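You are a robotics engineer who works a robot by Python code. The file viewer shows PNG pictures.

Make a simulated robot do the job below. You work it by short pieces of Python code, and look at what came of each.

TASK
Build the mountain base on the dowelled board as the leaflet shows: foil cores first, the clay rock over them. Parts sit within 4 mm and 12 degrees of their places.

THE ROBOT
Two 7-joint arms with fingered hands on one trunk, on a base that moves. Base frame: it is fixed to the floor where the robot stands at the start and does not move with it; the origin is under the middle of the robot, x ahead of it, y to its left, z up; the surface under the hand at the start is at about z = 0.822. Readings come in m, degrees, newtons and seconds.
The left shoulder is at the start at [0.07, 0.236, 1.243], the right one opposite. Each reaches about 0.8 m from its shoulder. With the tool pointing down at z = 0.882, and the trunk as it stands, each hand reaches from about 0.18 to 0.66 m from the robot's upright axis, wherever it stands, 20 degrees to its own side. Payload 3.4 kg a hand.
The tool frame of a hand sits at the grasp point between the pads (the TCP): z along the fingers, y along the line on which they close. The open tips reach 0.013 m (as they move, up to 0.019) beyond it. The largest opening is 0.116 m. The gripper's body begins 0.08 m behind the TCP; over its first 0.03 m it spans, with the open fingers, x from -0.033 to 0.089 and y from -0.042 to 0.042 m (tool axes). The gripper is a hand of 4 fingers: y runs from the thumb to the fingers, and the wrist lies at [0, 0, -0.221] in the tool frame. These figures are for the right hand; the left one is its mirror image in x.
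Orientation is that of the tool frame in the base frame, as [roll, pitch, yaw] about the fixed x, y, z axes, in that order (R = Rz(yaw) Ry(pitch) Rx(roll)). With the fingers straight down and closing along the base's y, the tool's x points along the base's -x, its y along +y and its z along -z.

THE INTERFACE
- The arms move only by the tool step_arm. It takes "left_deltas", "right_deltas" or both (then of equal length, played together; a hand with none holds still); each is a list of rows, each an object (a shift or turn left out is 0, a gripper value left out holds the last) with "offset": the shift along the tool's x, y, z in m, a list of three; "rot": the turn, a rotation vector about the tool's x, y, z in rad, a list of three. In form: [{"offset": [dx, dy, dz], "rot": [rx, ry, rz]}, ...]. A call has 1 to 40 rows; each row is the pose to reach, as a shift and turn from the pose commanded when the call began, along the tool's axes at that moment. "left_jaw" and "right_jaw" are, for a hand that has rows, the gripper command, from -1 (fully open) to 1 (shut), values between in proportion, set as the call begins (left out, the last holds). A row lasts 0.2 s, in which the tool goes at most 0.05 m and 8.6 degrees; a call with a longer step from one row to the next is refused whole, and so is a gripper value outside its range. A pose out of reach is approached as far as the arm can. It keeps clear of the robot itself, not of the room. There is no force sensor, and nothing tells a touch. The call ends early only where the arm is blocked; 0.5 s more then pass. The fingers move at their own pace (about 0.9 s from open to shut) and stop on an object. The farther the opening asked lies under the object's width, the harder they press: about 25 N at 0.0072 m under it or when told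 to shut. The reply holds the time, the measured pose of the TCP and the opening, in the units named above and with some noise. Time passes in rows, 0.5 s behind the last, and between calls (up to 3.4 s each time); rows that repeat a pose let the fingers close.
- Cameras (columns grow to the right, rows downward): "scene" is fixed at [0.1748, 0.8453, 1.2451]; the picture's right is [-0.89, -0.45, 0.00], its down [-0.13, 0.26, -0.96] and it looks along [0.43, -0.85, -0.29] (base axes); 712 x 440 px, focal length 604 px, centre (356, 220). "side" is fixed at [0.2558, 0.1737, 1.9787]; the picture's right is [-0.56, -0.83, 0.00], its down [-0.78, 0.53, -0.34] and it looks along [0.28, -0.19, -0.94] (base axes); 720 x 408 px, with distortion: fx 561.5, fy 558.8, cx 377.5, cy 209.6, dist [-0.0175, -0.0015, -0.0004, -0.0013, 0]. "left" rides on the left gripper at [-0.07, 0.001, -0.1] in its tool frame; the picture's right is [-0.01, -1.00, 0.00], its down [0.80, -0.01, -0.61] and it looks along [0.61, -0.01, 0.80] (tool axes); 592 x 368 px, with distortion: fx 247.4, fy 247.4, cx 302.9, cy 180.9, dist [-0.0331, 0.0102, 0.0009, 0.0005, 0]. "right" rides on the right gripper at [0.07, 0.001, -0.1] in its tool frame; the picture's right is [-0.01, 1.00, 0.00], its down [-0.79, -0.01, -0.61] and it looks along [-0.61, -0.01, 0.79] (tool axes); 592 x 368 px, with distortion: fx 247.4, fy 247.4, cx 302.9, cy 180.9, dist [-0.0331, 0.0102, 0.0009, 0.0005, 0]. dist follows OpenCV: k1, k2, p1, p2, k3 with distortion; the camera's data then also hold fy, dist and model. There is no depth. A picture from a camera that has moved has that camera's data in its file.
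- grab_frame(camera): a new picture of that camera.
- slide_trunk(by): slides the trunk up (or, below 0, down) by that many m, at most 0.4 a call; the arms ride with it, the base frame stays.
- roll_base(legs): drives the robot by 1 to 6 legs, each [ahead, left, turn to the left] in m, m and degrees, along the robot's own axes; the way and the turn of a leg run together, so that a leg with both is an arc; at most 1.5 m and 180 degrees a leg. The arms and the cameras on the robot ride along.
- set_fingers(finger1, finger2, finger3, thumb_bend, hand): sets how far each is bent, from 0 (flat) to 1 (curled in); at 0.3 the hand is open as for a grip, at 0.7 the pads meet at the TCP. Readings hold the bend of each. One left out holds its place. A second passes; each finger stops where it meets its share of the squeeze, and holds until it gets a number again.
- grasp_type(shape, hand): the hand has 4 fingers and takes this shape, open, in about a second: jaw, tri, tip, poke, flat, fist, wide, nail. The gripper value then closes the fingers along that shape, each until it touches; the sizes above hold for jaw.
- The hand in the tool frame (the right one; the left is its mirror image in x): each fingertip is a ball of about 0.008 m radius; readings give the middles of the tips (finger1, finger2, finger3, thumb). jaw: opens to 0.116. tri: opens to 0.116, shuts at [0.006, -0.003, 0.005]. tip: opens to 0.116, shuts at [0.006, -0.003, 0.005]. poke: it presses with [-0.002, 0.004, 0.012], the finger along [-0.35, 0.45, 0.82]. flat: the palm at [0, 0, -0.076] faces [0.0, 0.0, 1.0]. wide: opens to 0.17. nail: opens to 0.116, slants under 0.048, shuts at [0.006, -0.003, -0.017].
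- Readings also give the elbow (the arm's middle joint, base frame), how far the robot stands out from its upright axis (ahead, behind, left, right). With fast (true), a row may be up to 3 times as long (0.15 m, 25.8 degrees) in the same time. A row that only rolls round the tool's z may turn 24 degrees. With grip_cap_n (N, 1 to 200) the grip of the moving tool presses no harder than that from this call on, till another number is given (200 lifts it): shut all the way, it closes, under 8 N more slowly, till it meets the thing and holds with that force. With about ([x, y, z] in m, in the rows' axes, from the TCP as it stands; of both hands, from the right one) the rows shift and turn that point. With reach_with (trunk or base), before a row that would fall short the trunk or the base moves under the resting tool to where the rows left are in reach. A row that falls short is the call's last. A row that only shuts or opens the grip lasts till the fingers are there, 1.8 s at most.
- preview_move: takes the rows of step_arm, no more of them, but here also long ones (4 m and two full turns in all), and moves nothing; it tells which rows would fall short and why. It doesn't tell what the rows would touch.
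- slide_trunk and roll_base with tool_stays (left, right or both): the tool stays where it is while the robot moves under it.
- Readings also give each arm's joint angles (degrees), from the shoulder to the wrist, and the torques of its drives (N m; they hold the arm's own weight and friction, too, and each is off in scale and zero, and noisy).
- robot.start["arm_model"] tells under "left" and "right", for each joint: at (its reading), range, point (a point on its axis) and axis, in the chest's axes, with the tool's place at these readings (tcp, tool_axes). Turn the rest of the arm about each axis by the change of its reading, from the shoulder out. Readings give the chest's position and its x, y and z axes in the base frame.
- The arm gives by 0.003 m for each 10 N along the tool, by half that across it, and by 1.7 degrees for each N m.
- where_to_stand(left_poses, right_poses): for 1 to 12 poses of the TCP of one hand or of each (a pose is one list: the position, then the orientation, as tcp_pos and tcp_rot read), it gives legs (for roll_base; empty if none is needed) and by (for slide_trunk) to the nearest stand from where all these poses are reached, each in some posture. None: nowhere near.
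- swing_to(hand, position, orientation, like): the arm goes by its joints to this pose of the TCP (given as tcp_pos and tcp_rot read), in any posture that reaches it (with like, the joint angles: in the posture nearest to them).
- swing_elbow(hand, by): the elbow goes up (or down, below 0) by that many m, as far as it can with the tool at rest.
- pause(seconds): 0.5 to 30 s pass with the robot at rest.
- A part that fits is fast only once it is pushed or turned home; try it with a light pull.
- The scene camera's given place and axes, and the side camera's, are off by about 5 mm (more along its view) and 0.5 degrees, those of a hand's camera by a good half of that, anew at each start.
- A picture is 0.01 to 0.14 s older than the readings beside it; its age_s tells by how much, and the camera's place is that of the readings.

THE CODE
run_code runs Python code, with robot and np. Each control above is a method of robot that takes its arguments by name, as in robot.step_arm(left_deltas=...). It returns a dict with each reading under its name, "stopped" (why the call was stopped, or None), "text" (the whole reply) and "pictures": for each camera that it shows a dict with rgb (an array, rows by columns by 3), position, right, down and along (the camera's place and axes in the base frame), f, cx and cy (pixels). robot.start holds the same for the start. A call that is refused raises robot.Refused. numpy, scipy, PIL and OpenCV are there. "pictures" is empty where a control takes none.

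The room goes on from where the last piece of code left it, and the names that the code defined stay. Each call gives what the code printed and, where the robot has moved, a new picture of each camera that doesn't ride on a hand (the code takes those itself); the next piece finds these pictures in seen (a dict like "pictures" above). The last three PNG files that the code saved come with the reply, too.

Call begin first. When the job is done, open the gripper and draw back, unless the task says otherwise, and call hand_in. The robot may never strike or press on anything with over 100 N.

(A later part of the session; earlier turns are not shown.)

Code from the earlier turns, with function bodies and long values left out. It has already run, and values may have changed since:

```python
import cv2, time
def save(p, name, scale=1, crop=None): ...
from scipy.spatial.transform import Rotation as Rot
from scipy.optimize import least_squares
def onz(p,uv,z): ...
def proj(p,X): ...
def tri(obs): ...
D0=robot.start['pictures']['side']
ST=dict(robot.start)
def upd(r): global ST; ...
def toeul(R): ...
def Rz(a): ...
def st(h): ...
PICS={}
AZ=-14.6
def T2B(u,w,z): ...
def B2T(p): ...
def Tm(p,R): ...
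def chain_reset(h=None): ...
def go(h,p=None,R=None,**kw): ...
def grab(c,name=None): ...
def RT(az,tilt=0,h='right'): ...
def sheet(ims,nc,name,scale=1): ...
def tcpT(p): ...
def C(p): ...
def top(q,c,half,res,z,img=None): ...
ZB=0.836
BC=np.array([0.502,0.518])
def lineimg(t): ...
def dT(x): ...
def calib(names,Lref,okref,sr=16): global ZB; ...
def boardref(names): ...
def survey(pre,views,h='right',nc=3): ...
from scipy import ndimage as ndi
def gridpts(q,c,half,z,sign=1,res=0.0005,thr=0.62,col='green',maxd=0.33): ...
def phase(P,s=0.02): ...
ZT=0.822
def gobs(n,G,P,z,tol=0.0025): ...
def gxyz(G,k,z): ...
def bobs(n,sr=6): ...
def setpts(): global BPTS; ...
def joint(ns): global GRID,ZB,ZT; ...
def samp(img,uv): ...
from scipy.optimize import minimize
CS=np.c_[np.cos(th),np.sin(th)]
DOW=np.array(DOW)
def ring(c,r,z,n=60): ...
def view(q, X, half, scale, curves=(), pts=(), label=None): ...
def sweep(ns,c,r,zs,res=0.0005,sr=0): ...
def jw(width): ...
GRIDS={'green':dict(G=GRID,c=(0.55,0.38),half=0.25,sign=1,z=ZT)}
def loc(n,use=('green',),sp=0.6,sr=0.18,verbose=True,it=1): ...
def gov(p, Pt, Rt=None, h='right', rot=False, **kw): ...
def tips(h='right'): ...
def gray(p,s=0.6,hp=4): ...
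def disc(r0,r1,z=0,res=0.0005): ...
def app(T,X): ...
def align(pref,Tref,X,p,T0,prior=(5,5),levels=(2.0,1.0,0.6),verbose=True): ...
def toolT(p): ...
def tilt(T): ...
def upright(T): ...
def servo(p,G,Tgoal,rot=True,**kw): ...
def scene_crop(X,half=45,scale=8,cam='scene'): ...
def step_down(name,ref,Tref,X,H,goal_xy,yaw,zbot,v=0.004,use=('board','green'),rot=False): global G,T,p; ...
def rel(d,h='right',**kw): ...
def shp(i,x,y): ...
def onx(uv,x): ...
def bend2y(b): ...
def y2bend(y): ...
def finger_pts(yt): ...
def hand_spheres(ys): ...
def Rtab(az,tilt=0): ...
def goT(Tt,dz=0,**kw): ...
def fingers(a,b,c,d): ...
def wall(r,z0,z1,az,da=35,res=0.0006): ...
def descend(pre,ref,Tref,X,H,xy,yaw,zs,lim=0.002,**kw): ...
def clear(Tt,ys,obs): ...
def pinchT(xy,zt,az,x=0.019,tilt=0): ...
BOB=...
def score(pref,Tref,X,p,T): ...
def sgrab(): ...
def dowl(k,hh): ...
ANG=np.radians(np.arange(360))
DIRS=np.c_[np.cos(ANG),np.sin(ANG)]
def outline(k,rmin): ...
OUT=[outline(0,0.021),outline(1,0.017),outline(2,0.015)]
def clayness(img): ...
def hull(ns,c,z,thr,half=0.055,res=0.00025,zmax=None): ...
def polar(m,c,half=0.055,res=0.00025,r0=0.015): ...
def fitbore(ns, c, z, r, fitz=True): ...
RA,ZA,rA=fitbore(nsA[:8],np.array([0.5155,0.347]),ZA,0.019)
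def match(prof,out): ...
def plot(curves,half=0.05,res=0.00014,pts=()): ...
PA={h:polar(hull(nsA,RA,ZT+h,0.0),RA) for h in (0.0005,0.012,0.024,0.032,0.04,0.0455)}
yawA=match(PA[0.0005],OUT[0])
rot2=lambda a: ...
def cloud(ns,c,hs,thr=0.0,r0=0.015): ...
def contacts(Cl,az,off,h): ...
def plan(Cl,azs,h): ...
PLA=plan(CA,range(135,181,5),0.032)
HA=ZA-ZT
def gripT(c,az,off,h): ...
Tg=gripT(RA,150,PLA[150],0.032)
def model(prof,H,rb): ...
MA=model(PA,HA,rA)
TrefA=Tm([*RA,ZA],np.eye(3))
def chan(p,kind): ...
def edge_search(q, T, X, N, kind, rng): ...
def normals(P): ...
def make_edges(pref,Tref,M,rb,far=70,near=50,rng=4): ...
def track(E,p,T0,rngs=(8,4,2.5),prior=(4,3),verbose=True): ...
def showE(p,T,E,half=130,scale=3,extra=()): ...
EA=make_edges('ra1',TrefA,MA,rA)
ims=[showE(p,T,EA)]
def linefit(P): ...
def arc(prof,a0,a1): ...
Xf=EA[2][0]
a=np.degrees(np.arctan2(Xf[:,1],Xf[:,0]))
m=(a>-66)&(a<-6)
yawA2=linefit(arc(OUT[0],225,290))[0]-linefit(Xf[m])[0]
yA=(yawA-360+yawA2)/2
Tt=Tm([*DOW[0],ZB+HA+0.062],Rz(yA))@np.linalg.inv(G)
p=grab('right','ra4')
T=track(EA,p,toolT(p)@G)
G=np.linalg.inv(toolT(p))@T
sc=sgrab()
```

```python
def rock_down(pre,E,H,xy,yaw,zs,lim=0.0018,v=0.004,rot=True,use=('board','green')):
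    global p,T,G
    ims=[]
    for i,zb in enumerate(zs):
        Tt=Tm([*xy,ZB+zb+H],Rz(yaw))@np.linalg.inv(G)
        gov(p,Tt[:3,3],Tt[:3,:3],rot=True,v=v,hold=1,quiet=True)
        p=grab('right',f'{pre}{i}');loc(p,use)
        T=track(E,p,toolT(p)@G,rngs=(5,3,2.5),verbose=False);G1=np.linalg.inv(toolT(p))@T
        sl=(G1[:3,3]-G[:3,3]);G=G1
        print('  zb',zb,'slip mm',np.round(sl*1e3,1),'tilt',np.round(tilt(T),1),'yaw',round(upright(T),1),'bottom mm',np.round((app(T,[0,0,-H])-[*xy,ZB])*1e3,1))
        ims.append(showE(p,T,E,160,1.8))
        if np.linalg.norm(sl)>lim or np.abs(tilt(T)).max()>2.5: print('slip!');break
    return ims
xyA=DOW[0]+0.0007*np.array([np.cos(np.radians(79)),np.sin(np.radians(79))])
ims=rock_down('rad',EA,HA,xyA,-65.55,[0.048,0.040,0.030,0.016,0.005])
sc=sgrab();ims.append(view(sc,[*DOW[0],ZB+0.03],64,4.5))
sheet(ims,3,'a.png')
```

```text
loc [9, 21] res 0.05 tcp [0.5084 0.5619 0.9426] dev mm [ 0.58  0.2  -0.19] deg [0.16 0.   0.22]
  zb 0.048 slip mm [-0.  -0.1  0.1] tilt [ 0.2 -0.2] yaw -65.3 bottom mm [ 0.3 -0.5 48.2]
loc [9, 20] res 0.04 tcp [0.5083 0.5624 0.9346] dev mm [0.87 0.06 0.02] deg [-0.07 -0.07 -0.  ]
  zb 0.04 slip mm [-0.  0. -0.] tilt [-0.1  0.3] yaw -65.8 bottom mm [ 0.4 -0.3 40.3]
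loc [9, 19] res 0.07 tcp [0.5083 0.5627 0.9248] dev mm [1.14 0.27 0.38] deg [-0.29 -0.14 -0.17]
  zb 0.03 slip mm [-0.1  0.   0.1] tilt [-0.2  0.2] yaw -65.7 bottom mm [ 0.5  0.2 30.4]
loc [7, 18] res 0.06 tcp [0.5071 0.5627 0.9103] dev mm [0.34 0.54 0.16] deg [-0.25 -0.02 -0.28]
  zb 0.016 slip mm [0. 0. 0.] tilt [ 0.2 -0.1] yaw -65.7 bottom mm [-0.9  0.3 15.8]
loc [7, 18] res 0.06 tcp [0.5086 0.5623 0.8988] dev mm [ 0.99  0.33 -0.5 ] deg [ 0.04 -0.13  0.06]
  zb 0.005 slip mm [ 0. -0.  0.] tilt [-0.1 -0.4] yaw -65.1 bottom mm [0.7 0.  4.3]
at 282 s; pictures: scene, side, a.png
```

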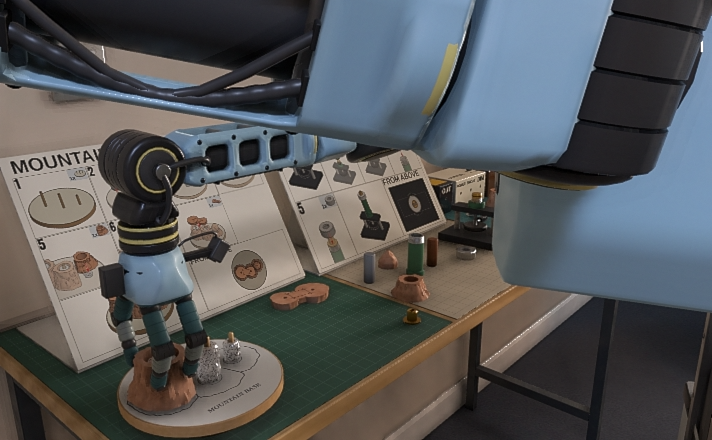

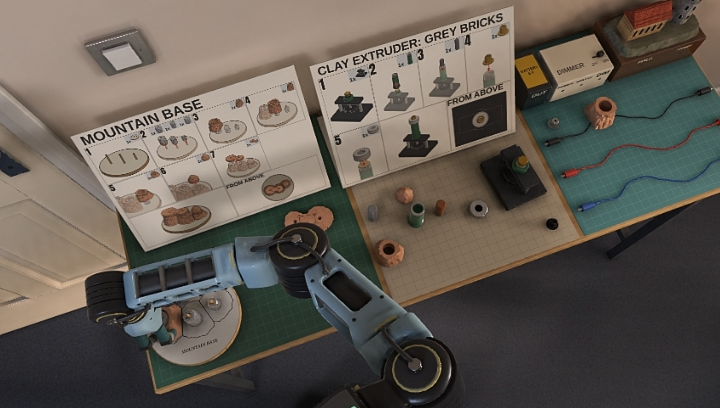

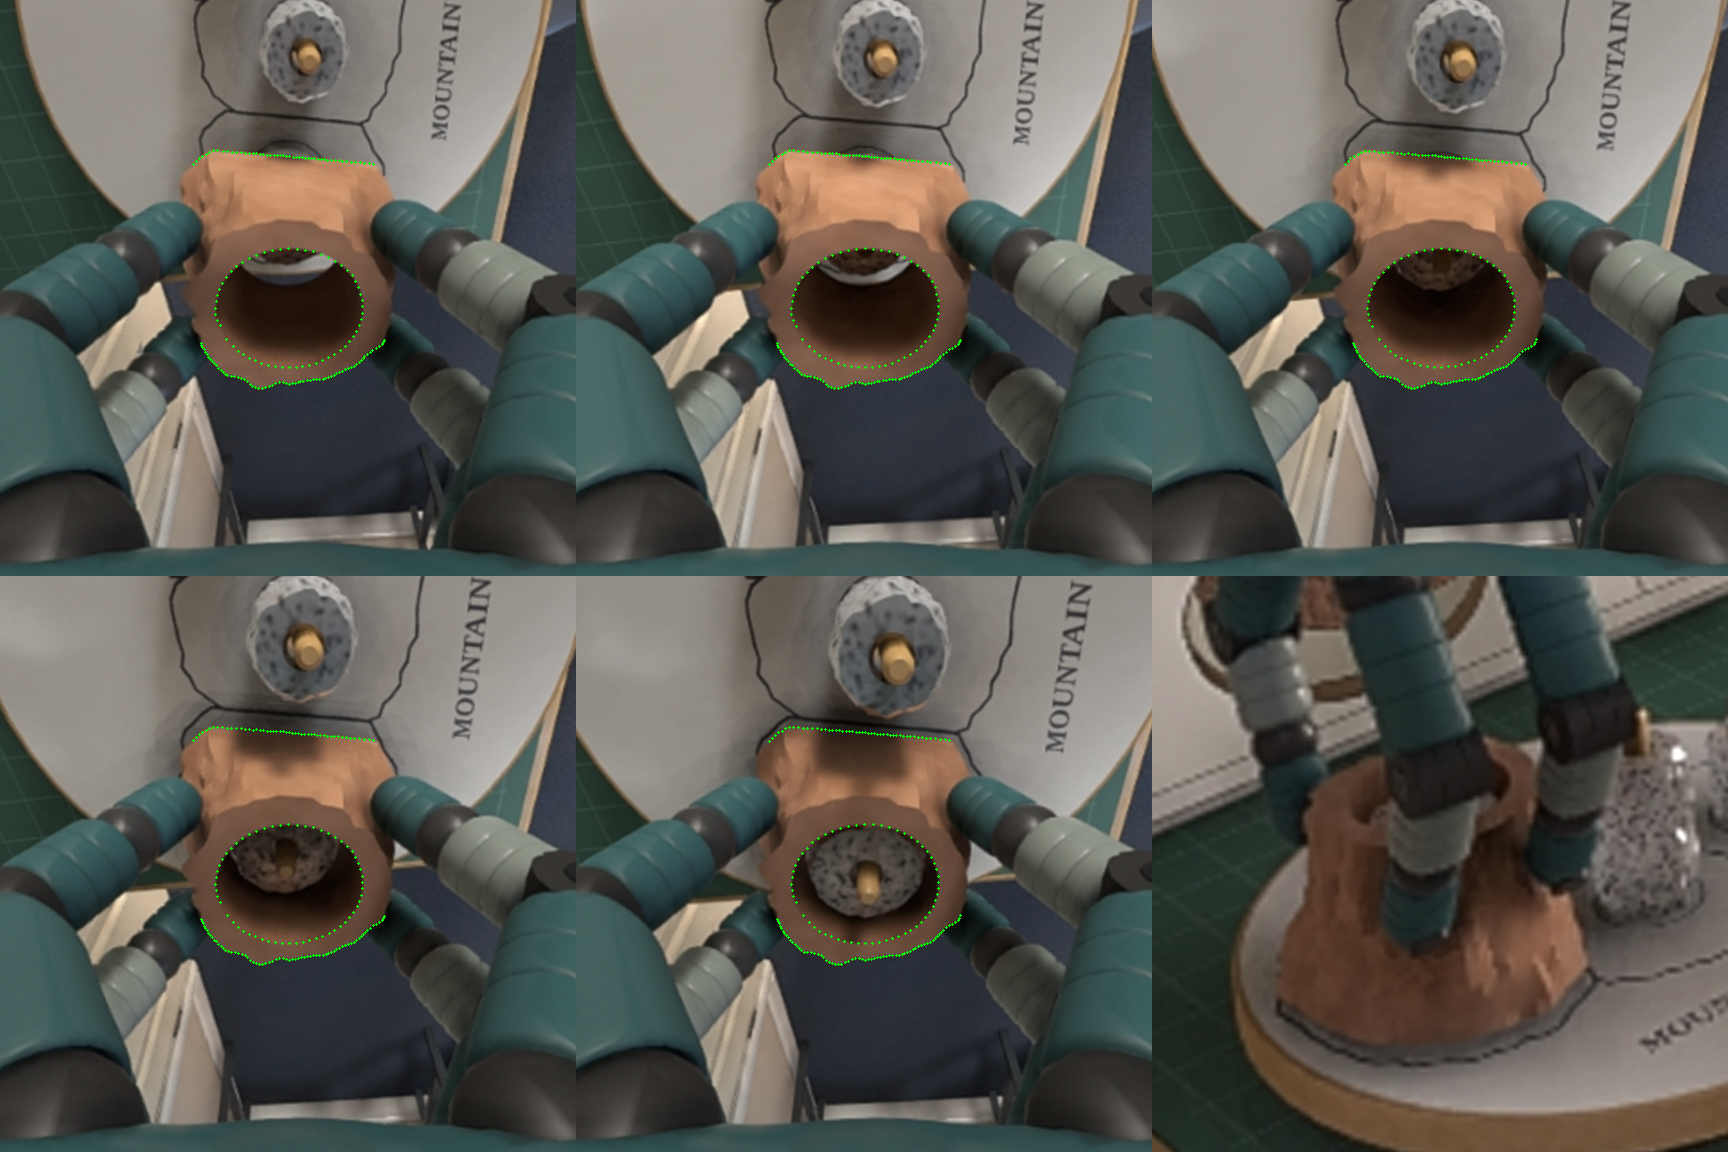

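```python
rel([-0.0002,0,-0.0048],v=0.002,hold=1,free=False)
p=grab('right','ra5');loc(p,('board','green'))
T=track(EA,p,toolT(p)@G,rngs=(5,3,2.5));print(tilt(T),upright(T),(app(T,[0,0,-HA])-[*DOW[0],ZB])*1e3)
go('right',jaw=jw(0.078),hold=4,free=False);tips()
p=grab('right','ra6');loc(p,('board','green'))
T=track(EA,p,T,rngs=(5,3,2.5));print(tilt(T),upright(T),(app(T,[0,0,-HA])-[*DOW[0],ZB])*1e3);TA=T.copy()
a=showE(p,T,EA,160,2.2)
rel([0,0,0.08],v=0.012)
sc=sgrab();sheet([a,view(sc,[*DOW[0],ZB+0.03],64,5.5)],2,'a.png')
print(B2T(onz(seen['side'],(601,104),0.868)),B2T(onz(seen['side'],(553,123),0.83)))
```

```text
right T [0.5085 0.5632 0.8951] meas-cmd mm [1.1 1.2 0.6] deg [ 0. -0. -0.] w 0.0454 q [67.2, 2.7, -81.3, 69.9, -114.3, 88.2, 90.7] t 283.0
loc [7, 18] res 0.05 tcp [0.5085 0.5627 0.8946] dev mm [1.05 0.77 0.15] deg [ 0.03 -0.17  0.08]
track [107, 140, 100] x [-0.01  0.   -0.02 -0.14  0.04 -0.01] med px 0.1 sd [0.04 0.03 0.04 0.08 0.07 0.09]
[ 0.0328 -0.3538] -65.07002318385408 [0.6036 1.116  0.1159]
right T [0.5073 0.5629 0.8941] meas-cmd mm [-0.1  0.9 -0.4] deg [ 0. -0. -0.] w 0.0771 q [67.2, 2.7, -81.4, 69.9, -114.4, 88.1, 90.8] t 284.9
0.0771 [0.43, 0.43, 0.43, 0.44] [[19.6, 47.2, 4.9], [-18.3, 47.8, 4.4], [-19.1, -47.9, 5.1], [19.6, -47.3, 4.4]]
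loc [7, 17] res 0.06 tcp [0.5078 0.5628 0.8939] dev mm [ 0.38  0.82 -0.62] deg [ 0.02 -0.16  0.08]
track [109, 140, 100] x [-0.32 -0.36 -0.6  -0.21 -0.1   0.33] med px 0.1 sd [0.04 0.03 0.04 0.09 0.07 0.1 ]
[ 0.1808 -0.1767] -64.74362720996471 [ 0.0247  1.1147 -0.4822]
right T [0.5071 0.5615 0.9754] meas-cmd mm [-0.2 -0.4  0.8] deg [ 0. -0. -0.] w 0.0771 q [74.0, 3.8, -76.5, 75.2, -109.3, 96.7, 93.3] t 286.8
[ 0.6531 -0.4676  0.868 ] [ 0.6607 -0.3625  0.83  ]
at 287 s; pictures: scene, side, a.png
```

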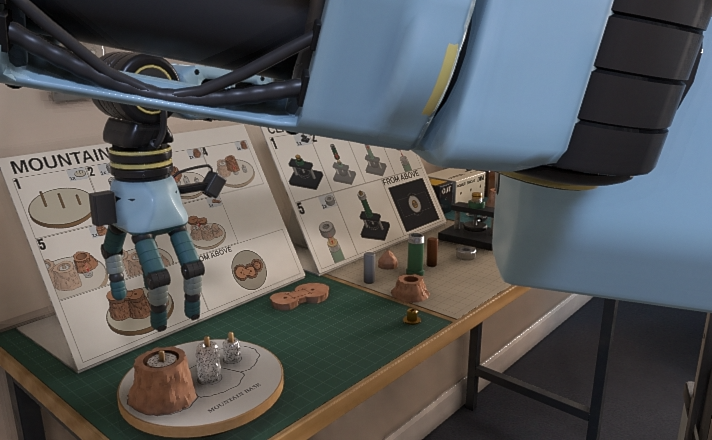

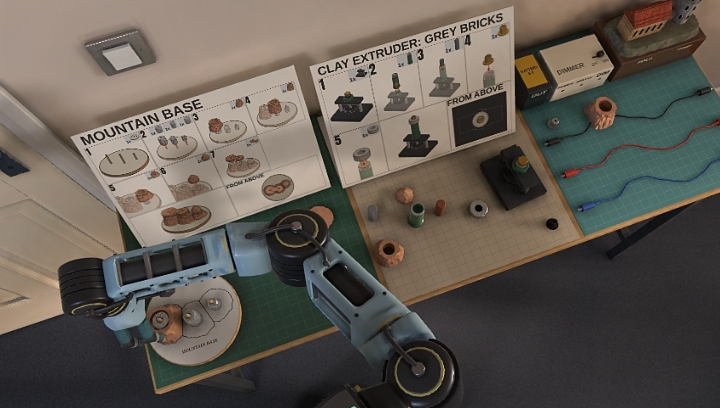

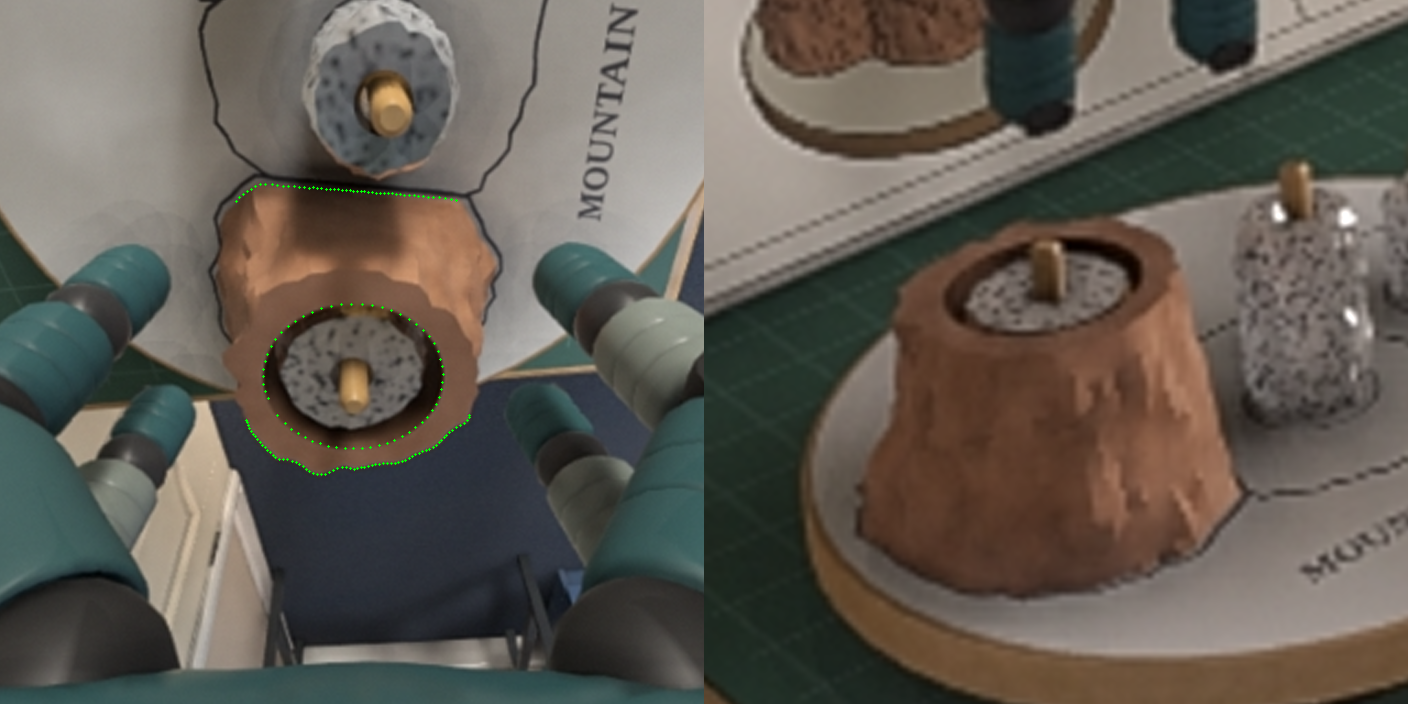

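```python
print('lamp',tri([(C('b5'),(545,277)),(C('b9'),(558,319)),(C('t6'),(540,276)),(C('cs5'),(42,280)),(C('g9'),(75,278))]))
print('leg foot',onz(C('S0'),(470,408),0.0),'leg top',tri([(C('S0'),(621,228)),(C(dict(D0)),(700,200))]))
print('leg front',onz(C('S0'),(596,439),0.2))
go('right',T2B(0.48,0.35,1.12),RT(180),w=8)
go('right',T2B(0.42,0.10,1.15),RT(250,25),w=8,hold=1)
save(grab('right')['rgb'][::-1,::-1],'a.png',2)
```

```text
lamp (array([-0.8689, -1.0316,  0.2225]), [array([-2.9,  0.1]), array([-1.5, -1.1]), array([-0.6,  0.9]), array([0.5, 0.4]), array([2.1, 2.3])])
leg foot [ 0.8425 -0.7623  0.    ] leg top (array([ 0.3831, -0.6123,  0.793 ]), [array([0.2, 0. ]), array([-0.1, -0.1])])
leg front [ 0.37   -0.6001  0.2   ]
right T [0.4803 0.3492 1.1202] meas-cmd mm [ 0.2 -0.7  0.2] deg [ 0.3 -0.2 -0.2] w 0.0772 q [94.3, 47.9, -74.8, 120.8, -78.3, 103.8, 4.4] t 289.8
!! ['right hand out of reach, approached as far as the arm can: row 9 (row 9: joint 1, 3, 6 at its end (1 is at the shoulder); short by 0.008 m and 2.0 degrees)']
right T [0.4267 0.1329 1.1426] meas-cmd mm [0. 0. 0.] deg [0. 0. 0.] w 0.0772 q [167.9, 75.0, -145.9, 136.2, -61.7, 115.4, -77.4] t 292.9
at 293 s; pictures: scene, side, a.png
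```

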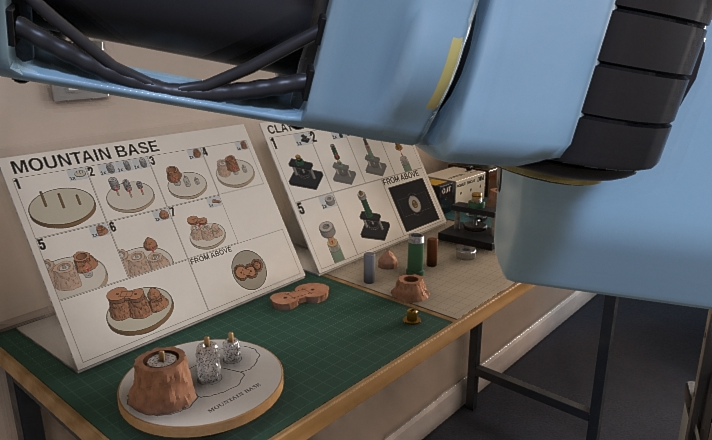

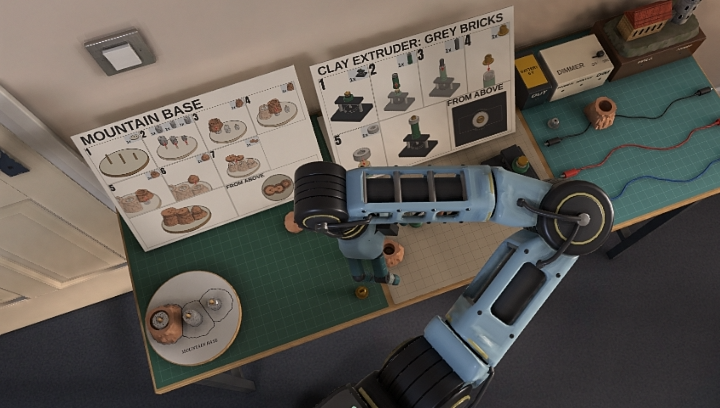

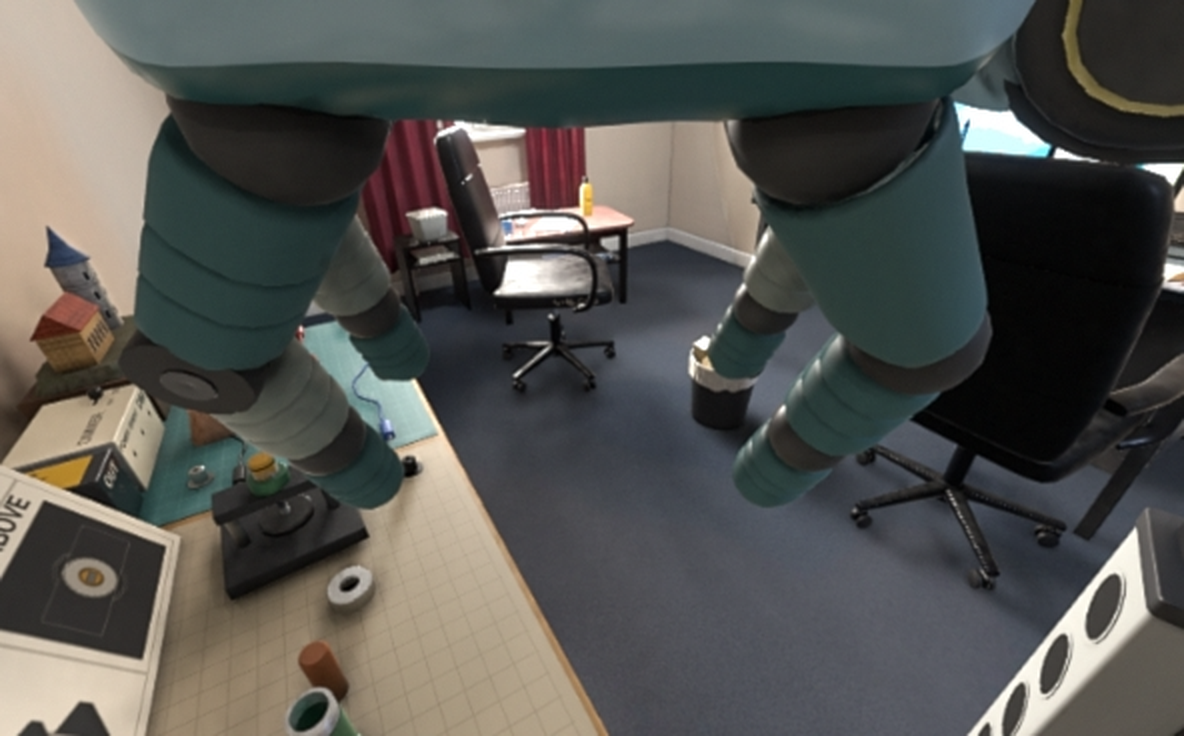

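```python
pp=grab('right')
for xy in [(860,515),(868,457),(982,578),(590,388),(520,388),(720,428)]:
    print(xy,onz(C(pp),(591-xy[0]/2,367-xy[1]/2),0.02))
print('chair back',onz(C(pp),(591-915/2,367-415/2),0.5))
Rr=RT(150)
r=upd(robot.swing_to(hand='right',position=T2B(0.52,0.25,1.08).tolist(),orientation=toeul(Rr).tolist(),like=[85,65,-80,122,-88,97,15]));st('right');chain_reset()
print(r['robot x, y, heading'],r['stands out'],B2T(r['left_tcp_pos']),B2T(r['right_elbow']))
```

```text
(860, 515) [-0.7713 -0.2956  0.02  ]
(868, 457) [-1.0364 -0.4477  0.02  ]
(982, 578) [-0.8445  0.0158  0.02  ]
(590, 388) [-0.4418 -1.3745  0.02  ]
(520, 388) [-0.1787 -1.546   0.02  ]
(720, 428) [-0.7179 -0.8536  0.02  ]
chair back [-0.6554 -0.209   0.5   ]
right [0.5649, 0.1104, 1.0794] [-180.0, 0.3, -44.7] w 0.0772 q [89.4, 69.2, -75.8, 124.4, -82.3, 101.2, 15.6] t 295.3
[0.1622, 0.3255, 4.8] [0.678, 0.263, 0.467, 0.55] [0.5786 0.7995 1.2192] [ 0.4129 -0.0306  1.2424]
at 295 s; pictures: scene, side
```

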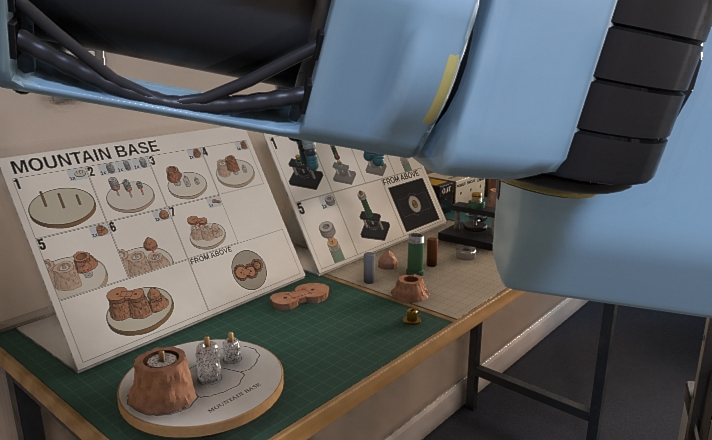

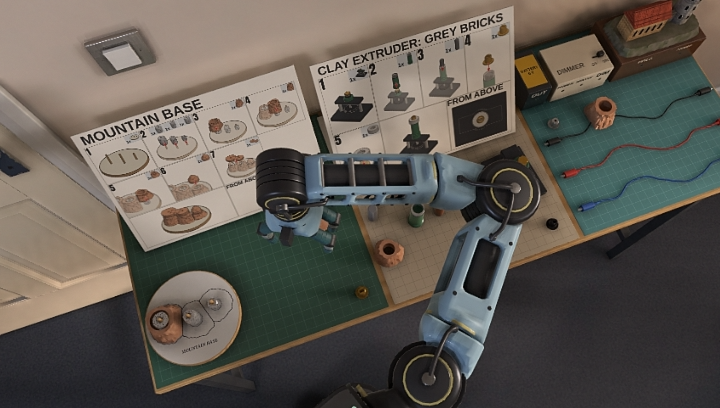

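```python
def base():
    x,y,hd=ST['robot x, y, heading'];return B2T([x,y,0])[:2],hd-AZ
def drive(u,w):
    b,hd=base();d=Rz(-hd)[:2,:2]@(np.array([u,w])-b)
    r=upd(robot.roll_base(legs=[[float(d[0]),float(d[1]),0]]));chain_reset();print(base(),r['chest position'],B2T(r['right_tcp_pos']),B2T(r['left_tcp_pos']))
drive(0.085,-0.185)
go('right',T2B(0.58,-0.44,1.05),RT(90),w=8,hold=1)
p=grab('right','m_');save(p,'a.png',2)
```

```text
(array([ 0.0796, -0.1848]), 19.2) [0.036, -0.2017, 1.2329] [ 0.5302 -0.2954  1.0793] [0.5904 0.2555 1.2205]
right T [ 0.5799 -0.4409  1.05  ] meas-cmd mm [-0.  -0.4 -0.1] deg [-0.1 -0.1 -0. ] w 0.0772 q [83.2, 90.1, -76.0, 115.8, -87.0, 96.3, 45.3] t 301.1
at 301 s; pictures: scene, side, a.png
```

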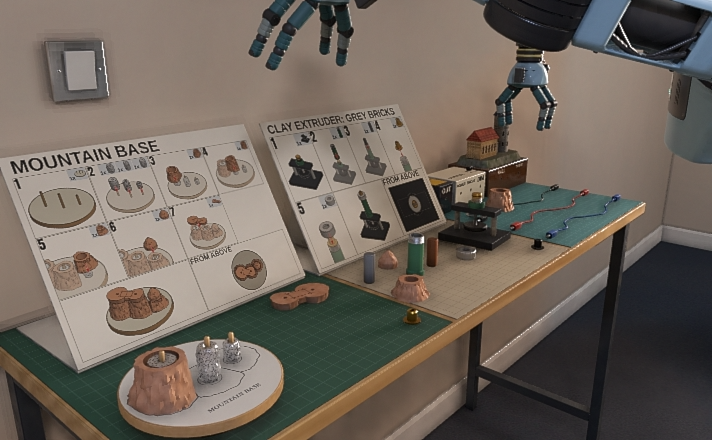

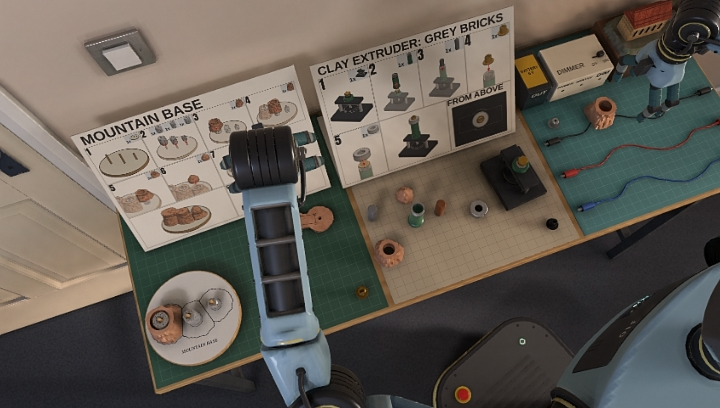

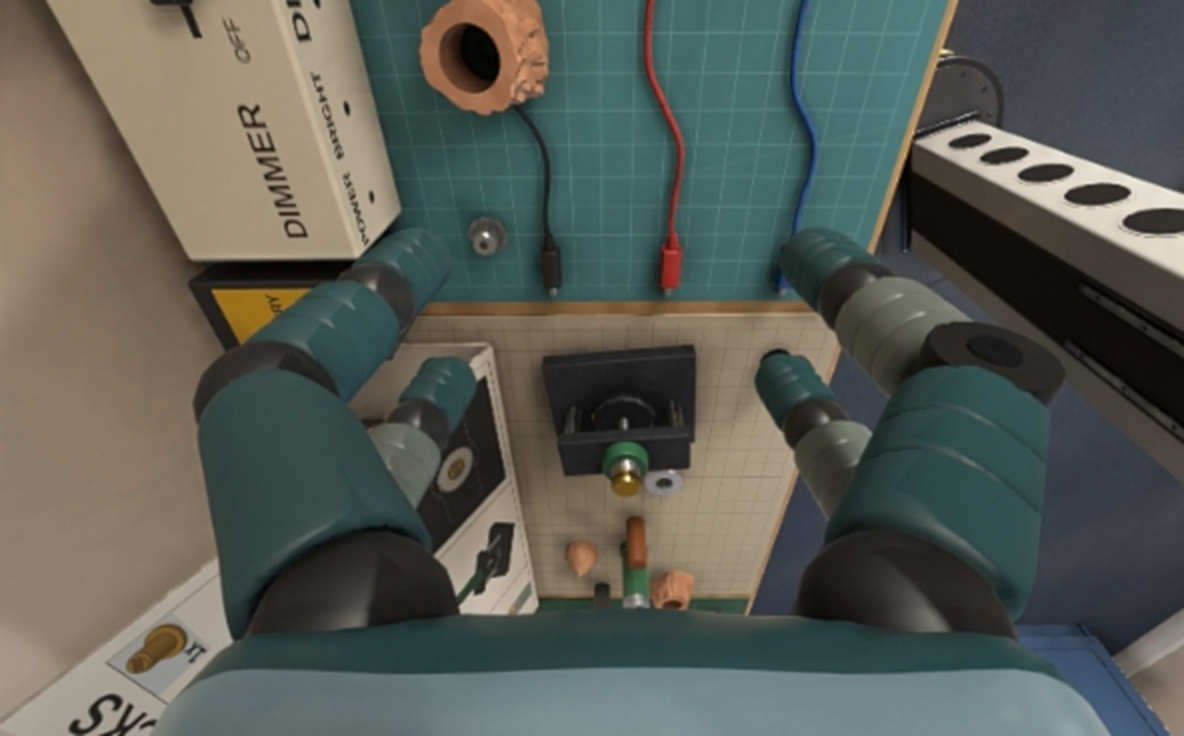

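```python
Ds=C(dict(D0));Ss=C('S0')
print('dimmer bottom near corner',onz(C('m_'),(200,106),ZT),'top',tri([(C('m_'),(178,129)),(Ds,(558,86))]))
print('castle base corner',onz(Ds,(611,81),ZT),onz(Ds,(694,55),ZT))
print('roof',tri([(Ss,(474,130)),(Ds,(622,13))]))
print('rock',tri([(C('m_'),(235,28)),(Ds,(605,106))]))
go('right',jaw=-1,hold=3,quiet=True)
survey('m',[(0.62,-0.44,0.99,90,-5),(0.62,-0.50,0.98,90,0),(0.62,-0.46,0.99,30,0),(0.58,-0.47,0.98,10,10),(0.61,-0.43,0.99,150,-5),(0.62,-0.465,1.0,180,0),(0.62,-0.47,0.99,230,0),(0.62,-0.44,0.99,270,0),(0.62,-0.50,0.99,280,-10)])
```

```text
dimmer bottom near corner [ 0.7236 -0.3908  0.8228] top (array([ 0.7248, -0.3872,  0.8862]), [array([ 3.8, -0.5]), array([-0.3, -1.8])])
castle base corner [ 0.7201 -0.5487  0.8228] [ 0.7182 -0.7787  0.8228]
roof (array([ 0.772 , -0.5334,  1.0038]), [array([-4.2, -0.8]), array([4. , 3.3])])
rock (array([ 0.6526, -0.4847,  0.8508]), [array([ 0.3, -0.1]), array([-0.1, -0.1])])
right T [ 0.6191 -0.4396  0.9907] meas-cmd mm [-0.6  0.3  0.6] deg [0.  0.3 0.1] w 0.1152 q [77.4, 80.9, -79.9, 106.1, -95.9, 91.7, 44.3] t 303.9
right T [ 0.6211 -0.4975  0.9793] meas-cmd mm [ 0.8  1.9 -0.5] deg [-0.1  0.   0. ] w 0.1152 q [74.6, 89.7, -79.8, 102.1, -91.3, 84.9, 31.6] t 305.7
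right T [ 0.619  -0.4591  0.9909] meas-cmd mm [-0.8  0.8  0.7] deg [-0.1  0.  -0.1] w 0.1152 q [73.4, 85.8, -76.0, 104.9, -92.0, 87.8, 98.5] t 307.7
right T [ 0.5786 -0.4697  0.9811] meas-cmd mm [-1.2  0.2  0.9] deg [ 0.1  0.1 -0.1] w 0.1152 q [69.8, 101.8, -78.5, 122.9, -96.5, 72.1, 122.3] t 309.1
right T [ 0.6098 -0.4293  0.9899] meas-cmd mm [-0.1  0.6 -0.1] deg [0.  0.2 0.2] w 0.1152 q [66.4, 84.8, -69.1, 112.9, -97.7, 87.4, -12.8] t 313.2
right T [ 0.6186 -0.4654  1.0001] meas-cmd mm [-1.3 -0.4  0.1] deg [ 0.1 -0.   0.1] w 0.1152 q [66.3, 86.4, -67.2, 104.6, -91.5, 89.3, -52.8] t 314.6
right T [ 0.6199 -0.4682  0.99  ] meas-cmd mm [-0.1  1.7  0. ] deg [ 0.1  0.1 -0. ] w 0.1152 q [63.8, 86.6, -66.3, 104.2, -92.1, 87.9, -103.4] t 316.5
right T [ 0.6201 -0.4408  0.9897] meas-cmd mm [ 0.1 -0.7 -0.3] deg [0.2 0.1 0.1] w 0.1152 q [63.3, 83.0, -64.8, 105.5, -93.4, 89.4, -138.9] t 318.0
right T [ 0.6202 -0.5013  0.9908] meas-cmd mm [ 0.2 -1.2  0.7] deg [0.2 0.  0.2] w 0.1152 q [60.2, 92.0, -65.0, 96.6, -79.7, 82.4, -167.0] t 319.2
at 319 s; pictures: scene, side, sheet.png
```

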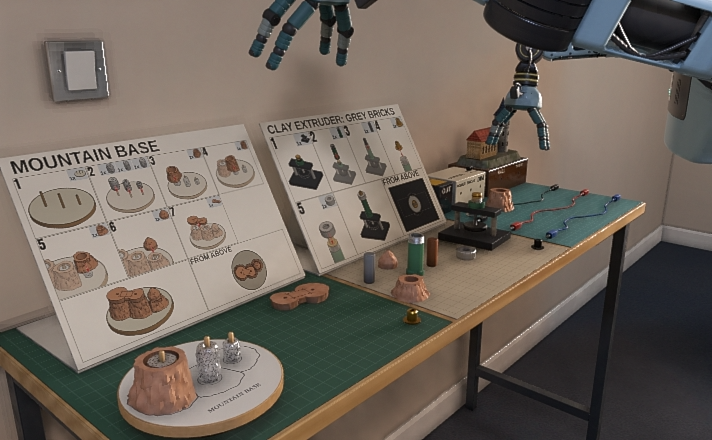

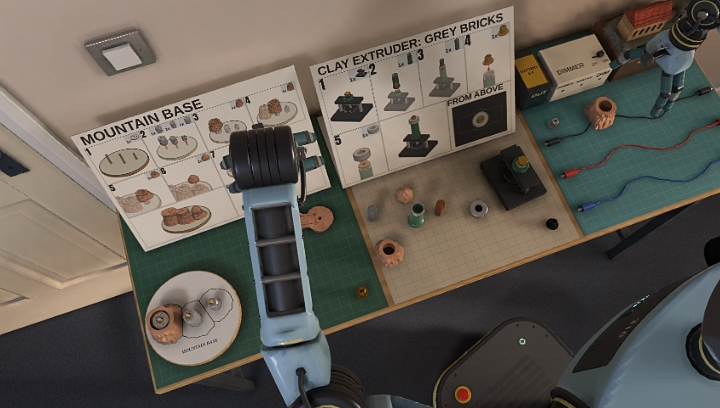

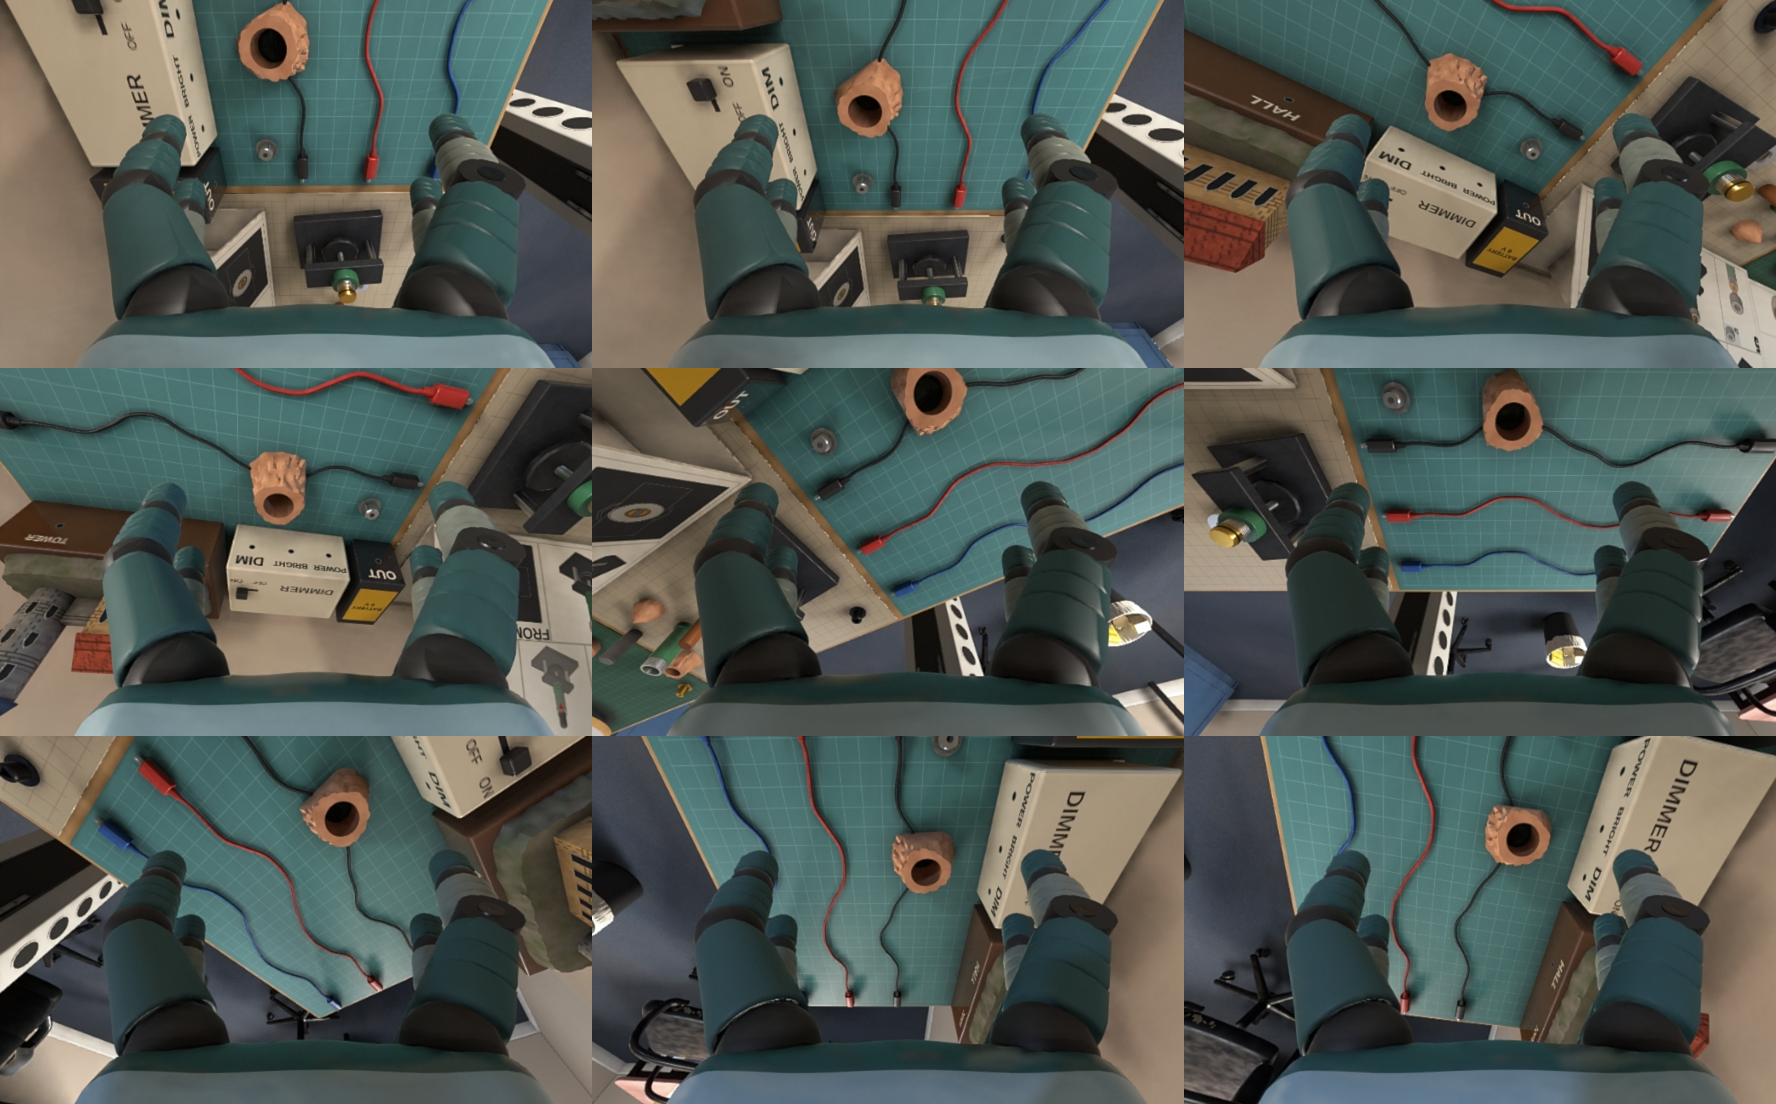

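```python
mn=[f'm{i}' for i in range(9)]
A=np.vstack([gridpts(C(n),(0.58,-0.50),0.2,ZT,sign=1,thr=0.72,col='teal') for n in mn])
best=max((phase(A@Rz(a)[:2,:2])[1].mean(),a) for a in np.arange(-1,1,0.02));print(len(A),best)
g0=phase(A@Rz(best[1])[:2,:2])[0]*1e-3
GRIDS['teal']=dict(G=np.r_[g0,best[1]],c=(0.58,-0.50),half=0.2,sign=1,z=ZT)
for n in mn: loc(n,('teal',))
def shm(i,x,y): return (C(f'm{i}'),(x-592*(i%3),y-368*(i//3)))
X,e=tri([shm(*a) for a in [(0,268,47),(1,866,110),(2,1451,106),(3,279,503),(4,932,396),(5,1512,422),(6,341,820),(7,926,874),(8,1523,839)]]);print(X,np.abs(e).max())
def fitbore3(ns,X,r):
    GI=[(C(n),np.log(cv2.GaussianBlur(PICS[n]['rgb'].astype(np.float32).mean(2),(0,0),0.6)+10)) for n in ns]
    def mk(x): return Tm(X+x[:3]*1e-3,Rot.from_rotvec(np.radians([x[3],x[4],0])).as_matrix())
    def f(x,d):
        T=mk(x);s=0
        for q,g in GI:
            a=lambda rr:samp(g,proj(q,app(T,np.c_[rr*CS,np.zeros(len(CS))])))
            s+=np.minimum(a(r+x[5]*1e-3+d)-a(r+x[5]*1e-3-d),0.6).mean()
        return -s
    x=np.zeros(6)
    for d in(0.0015,0.0006,0.0006): x=minimize(f,x,args=(d,),method='Powell').x
    T=mk(x);print(T[:3,3],'h',T[2,3]-ZT,'tilt',tilt(T),'r',r+x[5]*1e-3);return T,r+x[5]*1e-3
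TrefB,rB=fitbore3(mn,X,0.015)
sheet([view(C(n),TrefB[:3,3]-[0,0,0.02],55,4.5,[app(TrefB,ring((0,0),rB,0)),app(TrefB,ring((0,0),rB,-0.046))]) for n in mn],3,'a.png')
```

```text
744 (np.float64(0.9803458715612556), np.float64(-0.4199999999999995))
loc [107] res 0.08 tcp [ 0.6196 -0.4399  0.9903] dev mm [-0.12 -0.01  0.24] deg [ 0.14  0.2  -0.03]
loc [116] res 0.09 tcp [ 0.6204 -0.4995  0.9801] dev mm [ 0.08 -0.09  0.25] deg [-0.04  0.06  0.  ]
loc [93] res 0.04 tcp [ 0.6196 -0.4598  0.9912] dev mm [-0.26  0.11  1.01] deg [-0.1  -0.05 -0.21]
loc [96] res 0.06 tcp [ 0.5796 -0.4698  0.9805] dev mm [-0.19  0.11  0.36] deg [ 0.08 -0.06 -0.14]
loc [114] res 0.05 tcp [ 0.6106 -0.4301  0.9907] dev mm [ 0.6  -0.18  0.74] deg [0.05 0.25 0.03]
loc [113] res 0.09 tcp [ 0.6196 -0.4654  0.9999] dev mm [-0.2  -0.4  -0.11] deg [ 0.24 -0.13 -0.11]
loc [117] res 0.04 tcp [ 0.6202 -0.4699  0.9906] dev mm [ 0.2  -0.1   0.65] deg [-0.04  0.07 -0.11]
loc [112] res 0.09 tcp [ 0.6207 -0.4402  0.9908] dev mm [ 0.65 -0.1   0.81] deg [-0.04  0.03 -0.03]
loc [131] res 0.08 tcp [ 0.6205 -0.5008  0.9906] dev mm [ 0.51 -0.68  0.54] deg [ 0.18 -0.1   0.05]
[ 0.6488 -0.4854  0.8677] 2.1
[ 0.6494 -0.4852  0.8688] h 0.04600581194872866 tilt [-0.6186  0.9345] r 0.014985915323841926
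at 319 s; pictures: a.png
```

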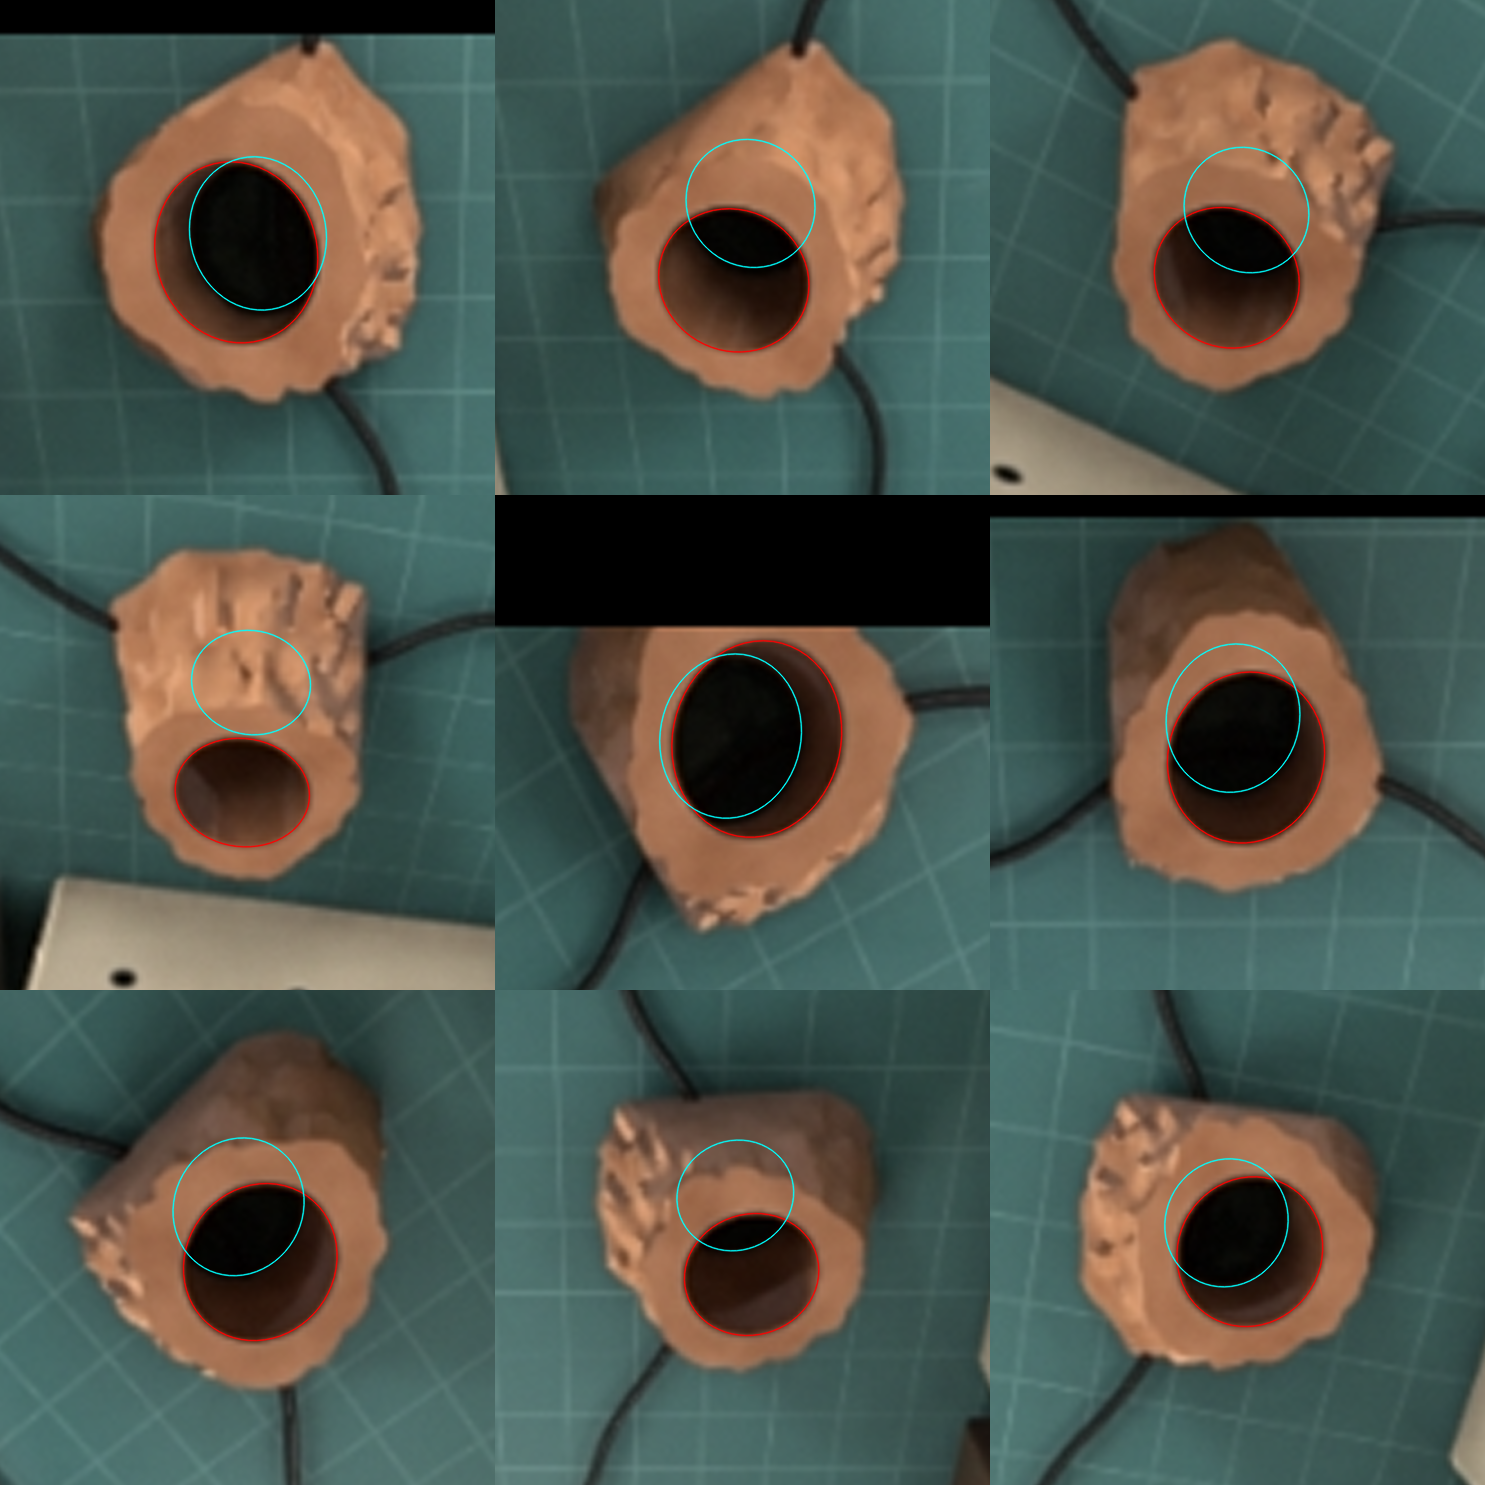

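```python
RB_,ZBk,rB=fitbore(mn,TrefB[:2,3].copy(),TrefB[2,3],0.015);HB=ZBk-ZT
TrefB=Tm([*RB_,ZBk],np.eye(3))
PB={h:polar(hull(mn,RB_,ZT+h,0.03),RB_) for h in (0.0005,0.012,0.024,0.032,0.04,0.0455)}
yawB=match(PB[0.0005],OUT[1])
save(plot([OUT[1][:,None]*DIRS]+[(PB[h][:,None]*DIRS)@rot2(yawB).T for h in PB]),'a.png')
CB=cloud(mn,RB_,np.arange(0.0015,0.046,0.002),thr=0.03)
a0=int(round((90-yawB)%360/5)*5);print(a0)
PLB=plan(CB,range(a0-25,a0+26,5),0.032)
sheet([top(C(n),(0.66,-0.48),0.12,0.0004,ZT) for n in ['m1','m3','m7']],3,'b.png')
```

```text
bore [ 0.6494 -0.4853] h 0.04580843043449023 r 0.015052923061221067
turn 345.97170868347337 rms mm 0.49695989355527104 mean gap mm 0.9055555555555641
105
80 off [-2.7  0.6] y [31.6 30.9 31.5 31. ] nx [ 0.42 -0.36 -0.55  0.68] nz [-0.31 -0.06 -0.31 -0.06]
85 off [-2.   0.1] y [31.8 30.2 31.4 30.6] nx [ 0.45 -0.01 -0.63  0.57] nz [-0.31 -0.06 -0.31 -0.31]
90 off [-0.7  0. ] y [31.5 30.1 31.5 30. ] nx [ 0.31 -0.76 -0.66  0.58] nz [-0.31 -0.31 -0.31 -0.06]
95 off [-0.9  0.6] y [31.7 30.4 31.5 30.5] nx [ 0.24 -0.61 -0.61  0.55] nz [-0.31 -0.31 -0.31 -0.31]
100 off [-0.5  0.7] y [31.8 30.2 31.3 30.6] nx [ 0.32 -0.29 -0.64  0.63] nz [-0.31 -0.31 -0.31 -0.31]
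105 off [0.6 0.5] y [31.6 30.1 31.2 30.4] nx [ 0.57 -0.49 -0.64  0.76] nz [-0.31 -0.31 -0.31 -0.31]
110 off [1.2 0.6] y [31.3 31.  31.2 31.1] nx [ 0.25 -0.58 -0.58  0.7 ] nz [-0.06 -0.31 -0.31 -0.31]
115 off [1.7 0.8] y [31.9 31.3 31.7 31.4] nx [ 0.28 -0.41 -0.31  0.53] nz [-0.31 -0.31 -0.31 -0.31]
120 off [1.6 0.8] y [32.3 31.1 32.2 31.2] nx [ 0.5  -0.37 -0.4   0.38] nz [-0.31 -0.31 -0.31 -0.31]
125 off [1.4 0.7] y [32.6 30.7 32.2 31.1] nx [ 0.47 -0.39 -0.42  0.62] nz [-0.31 -0.06 -0.31 -0.31]
130 off [1.7 0.4] y [31.7 30.9 31.9 30.7] nx [ 0.8  -0.61 -0.57  0.53] nz [-0.31 -0.31 -0.06 -0.06]
at 319 s; pictures: a.png, b.png
```

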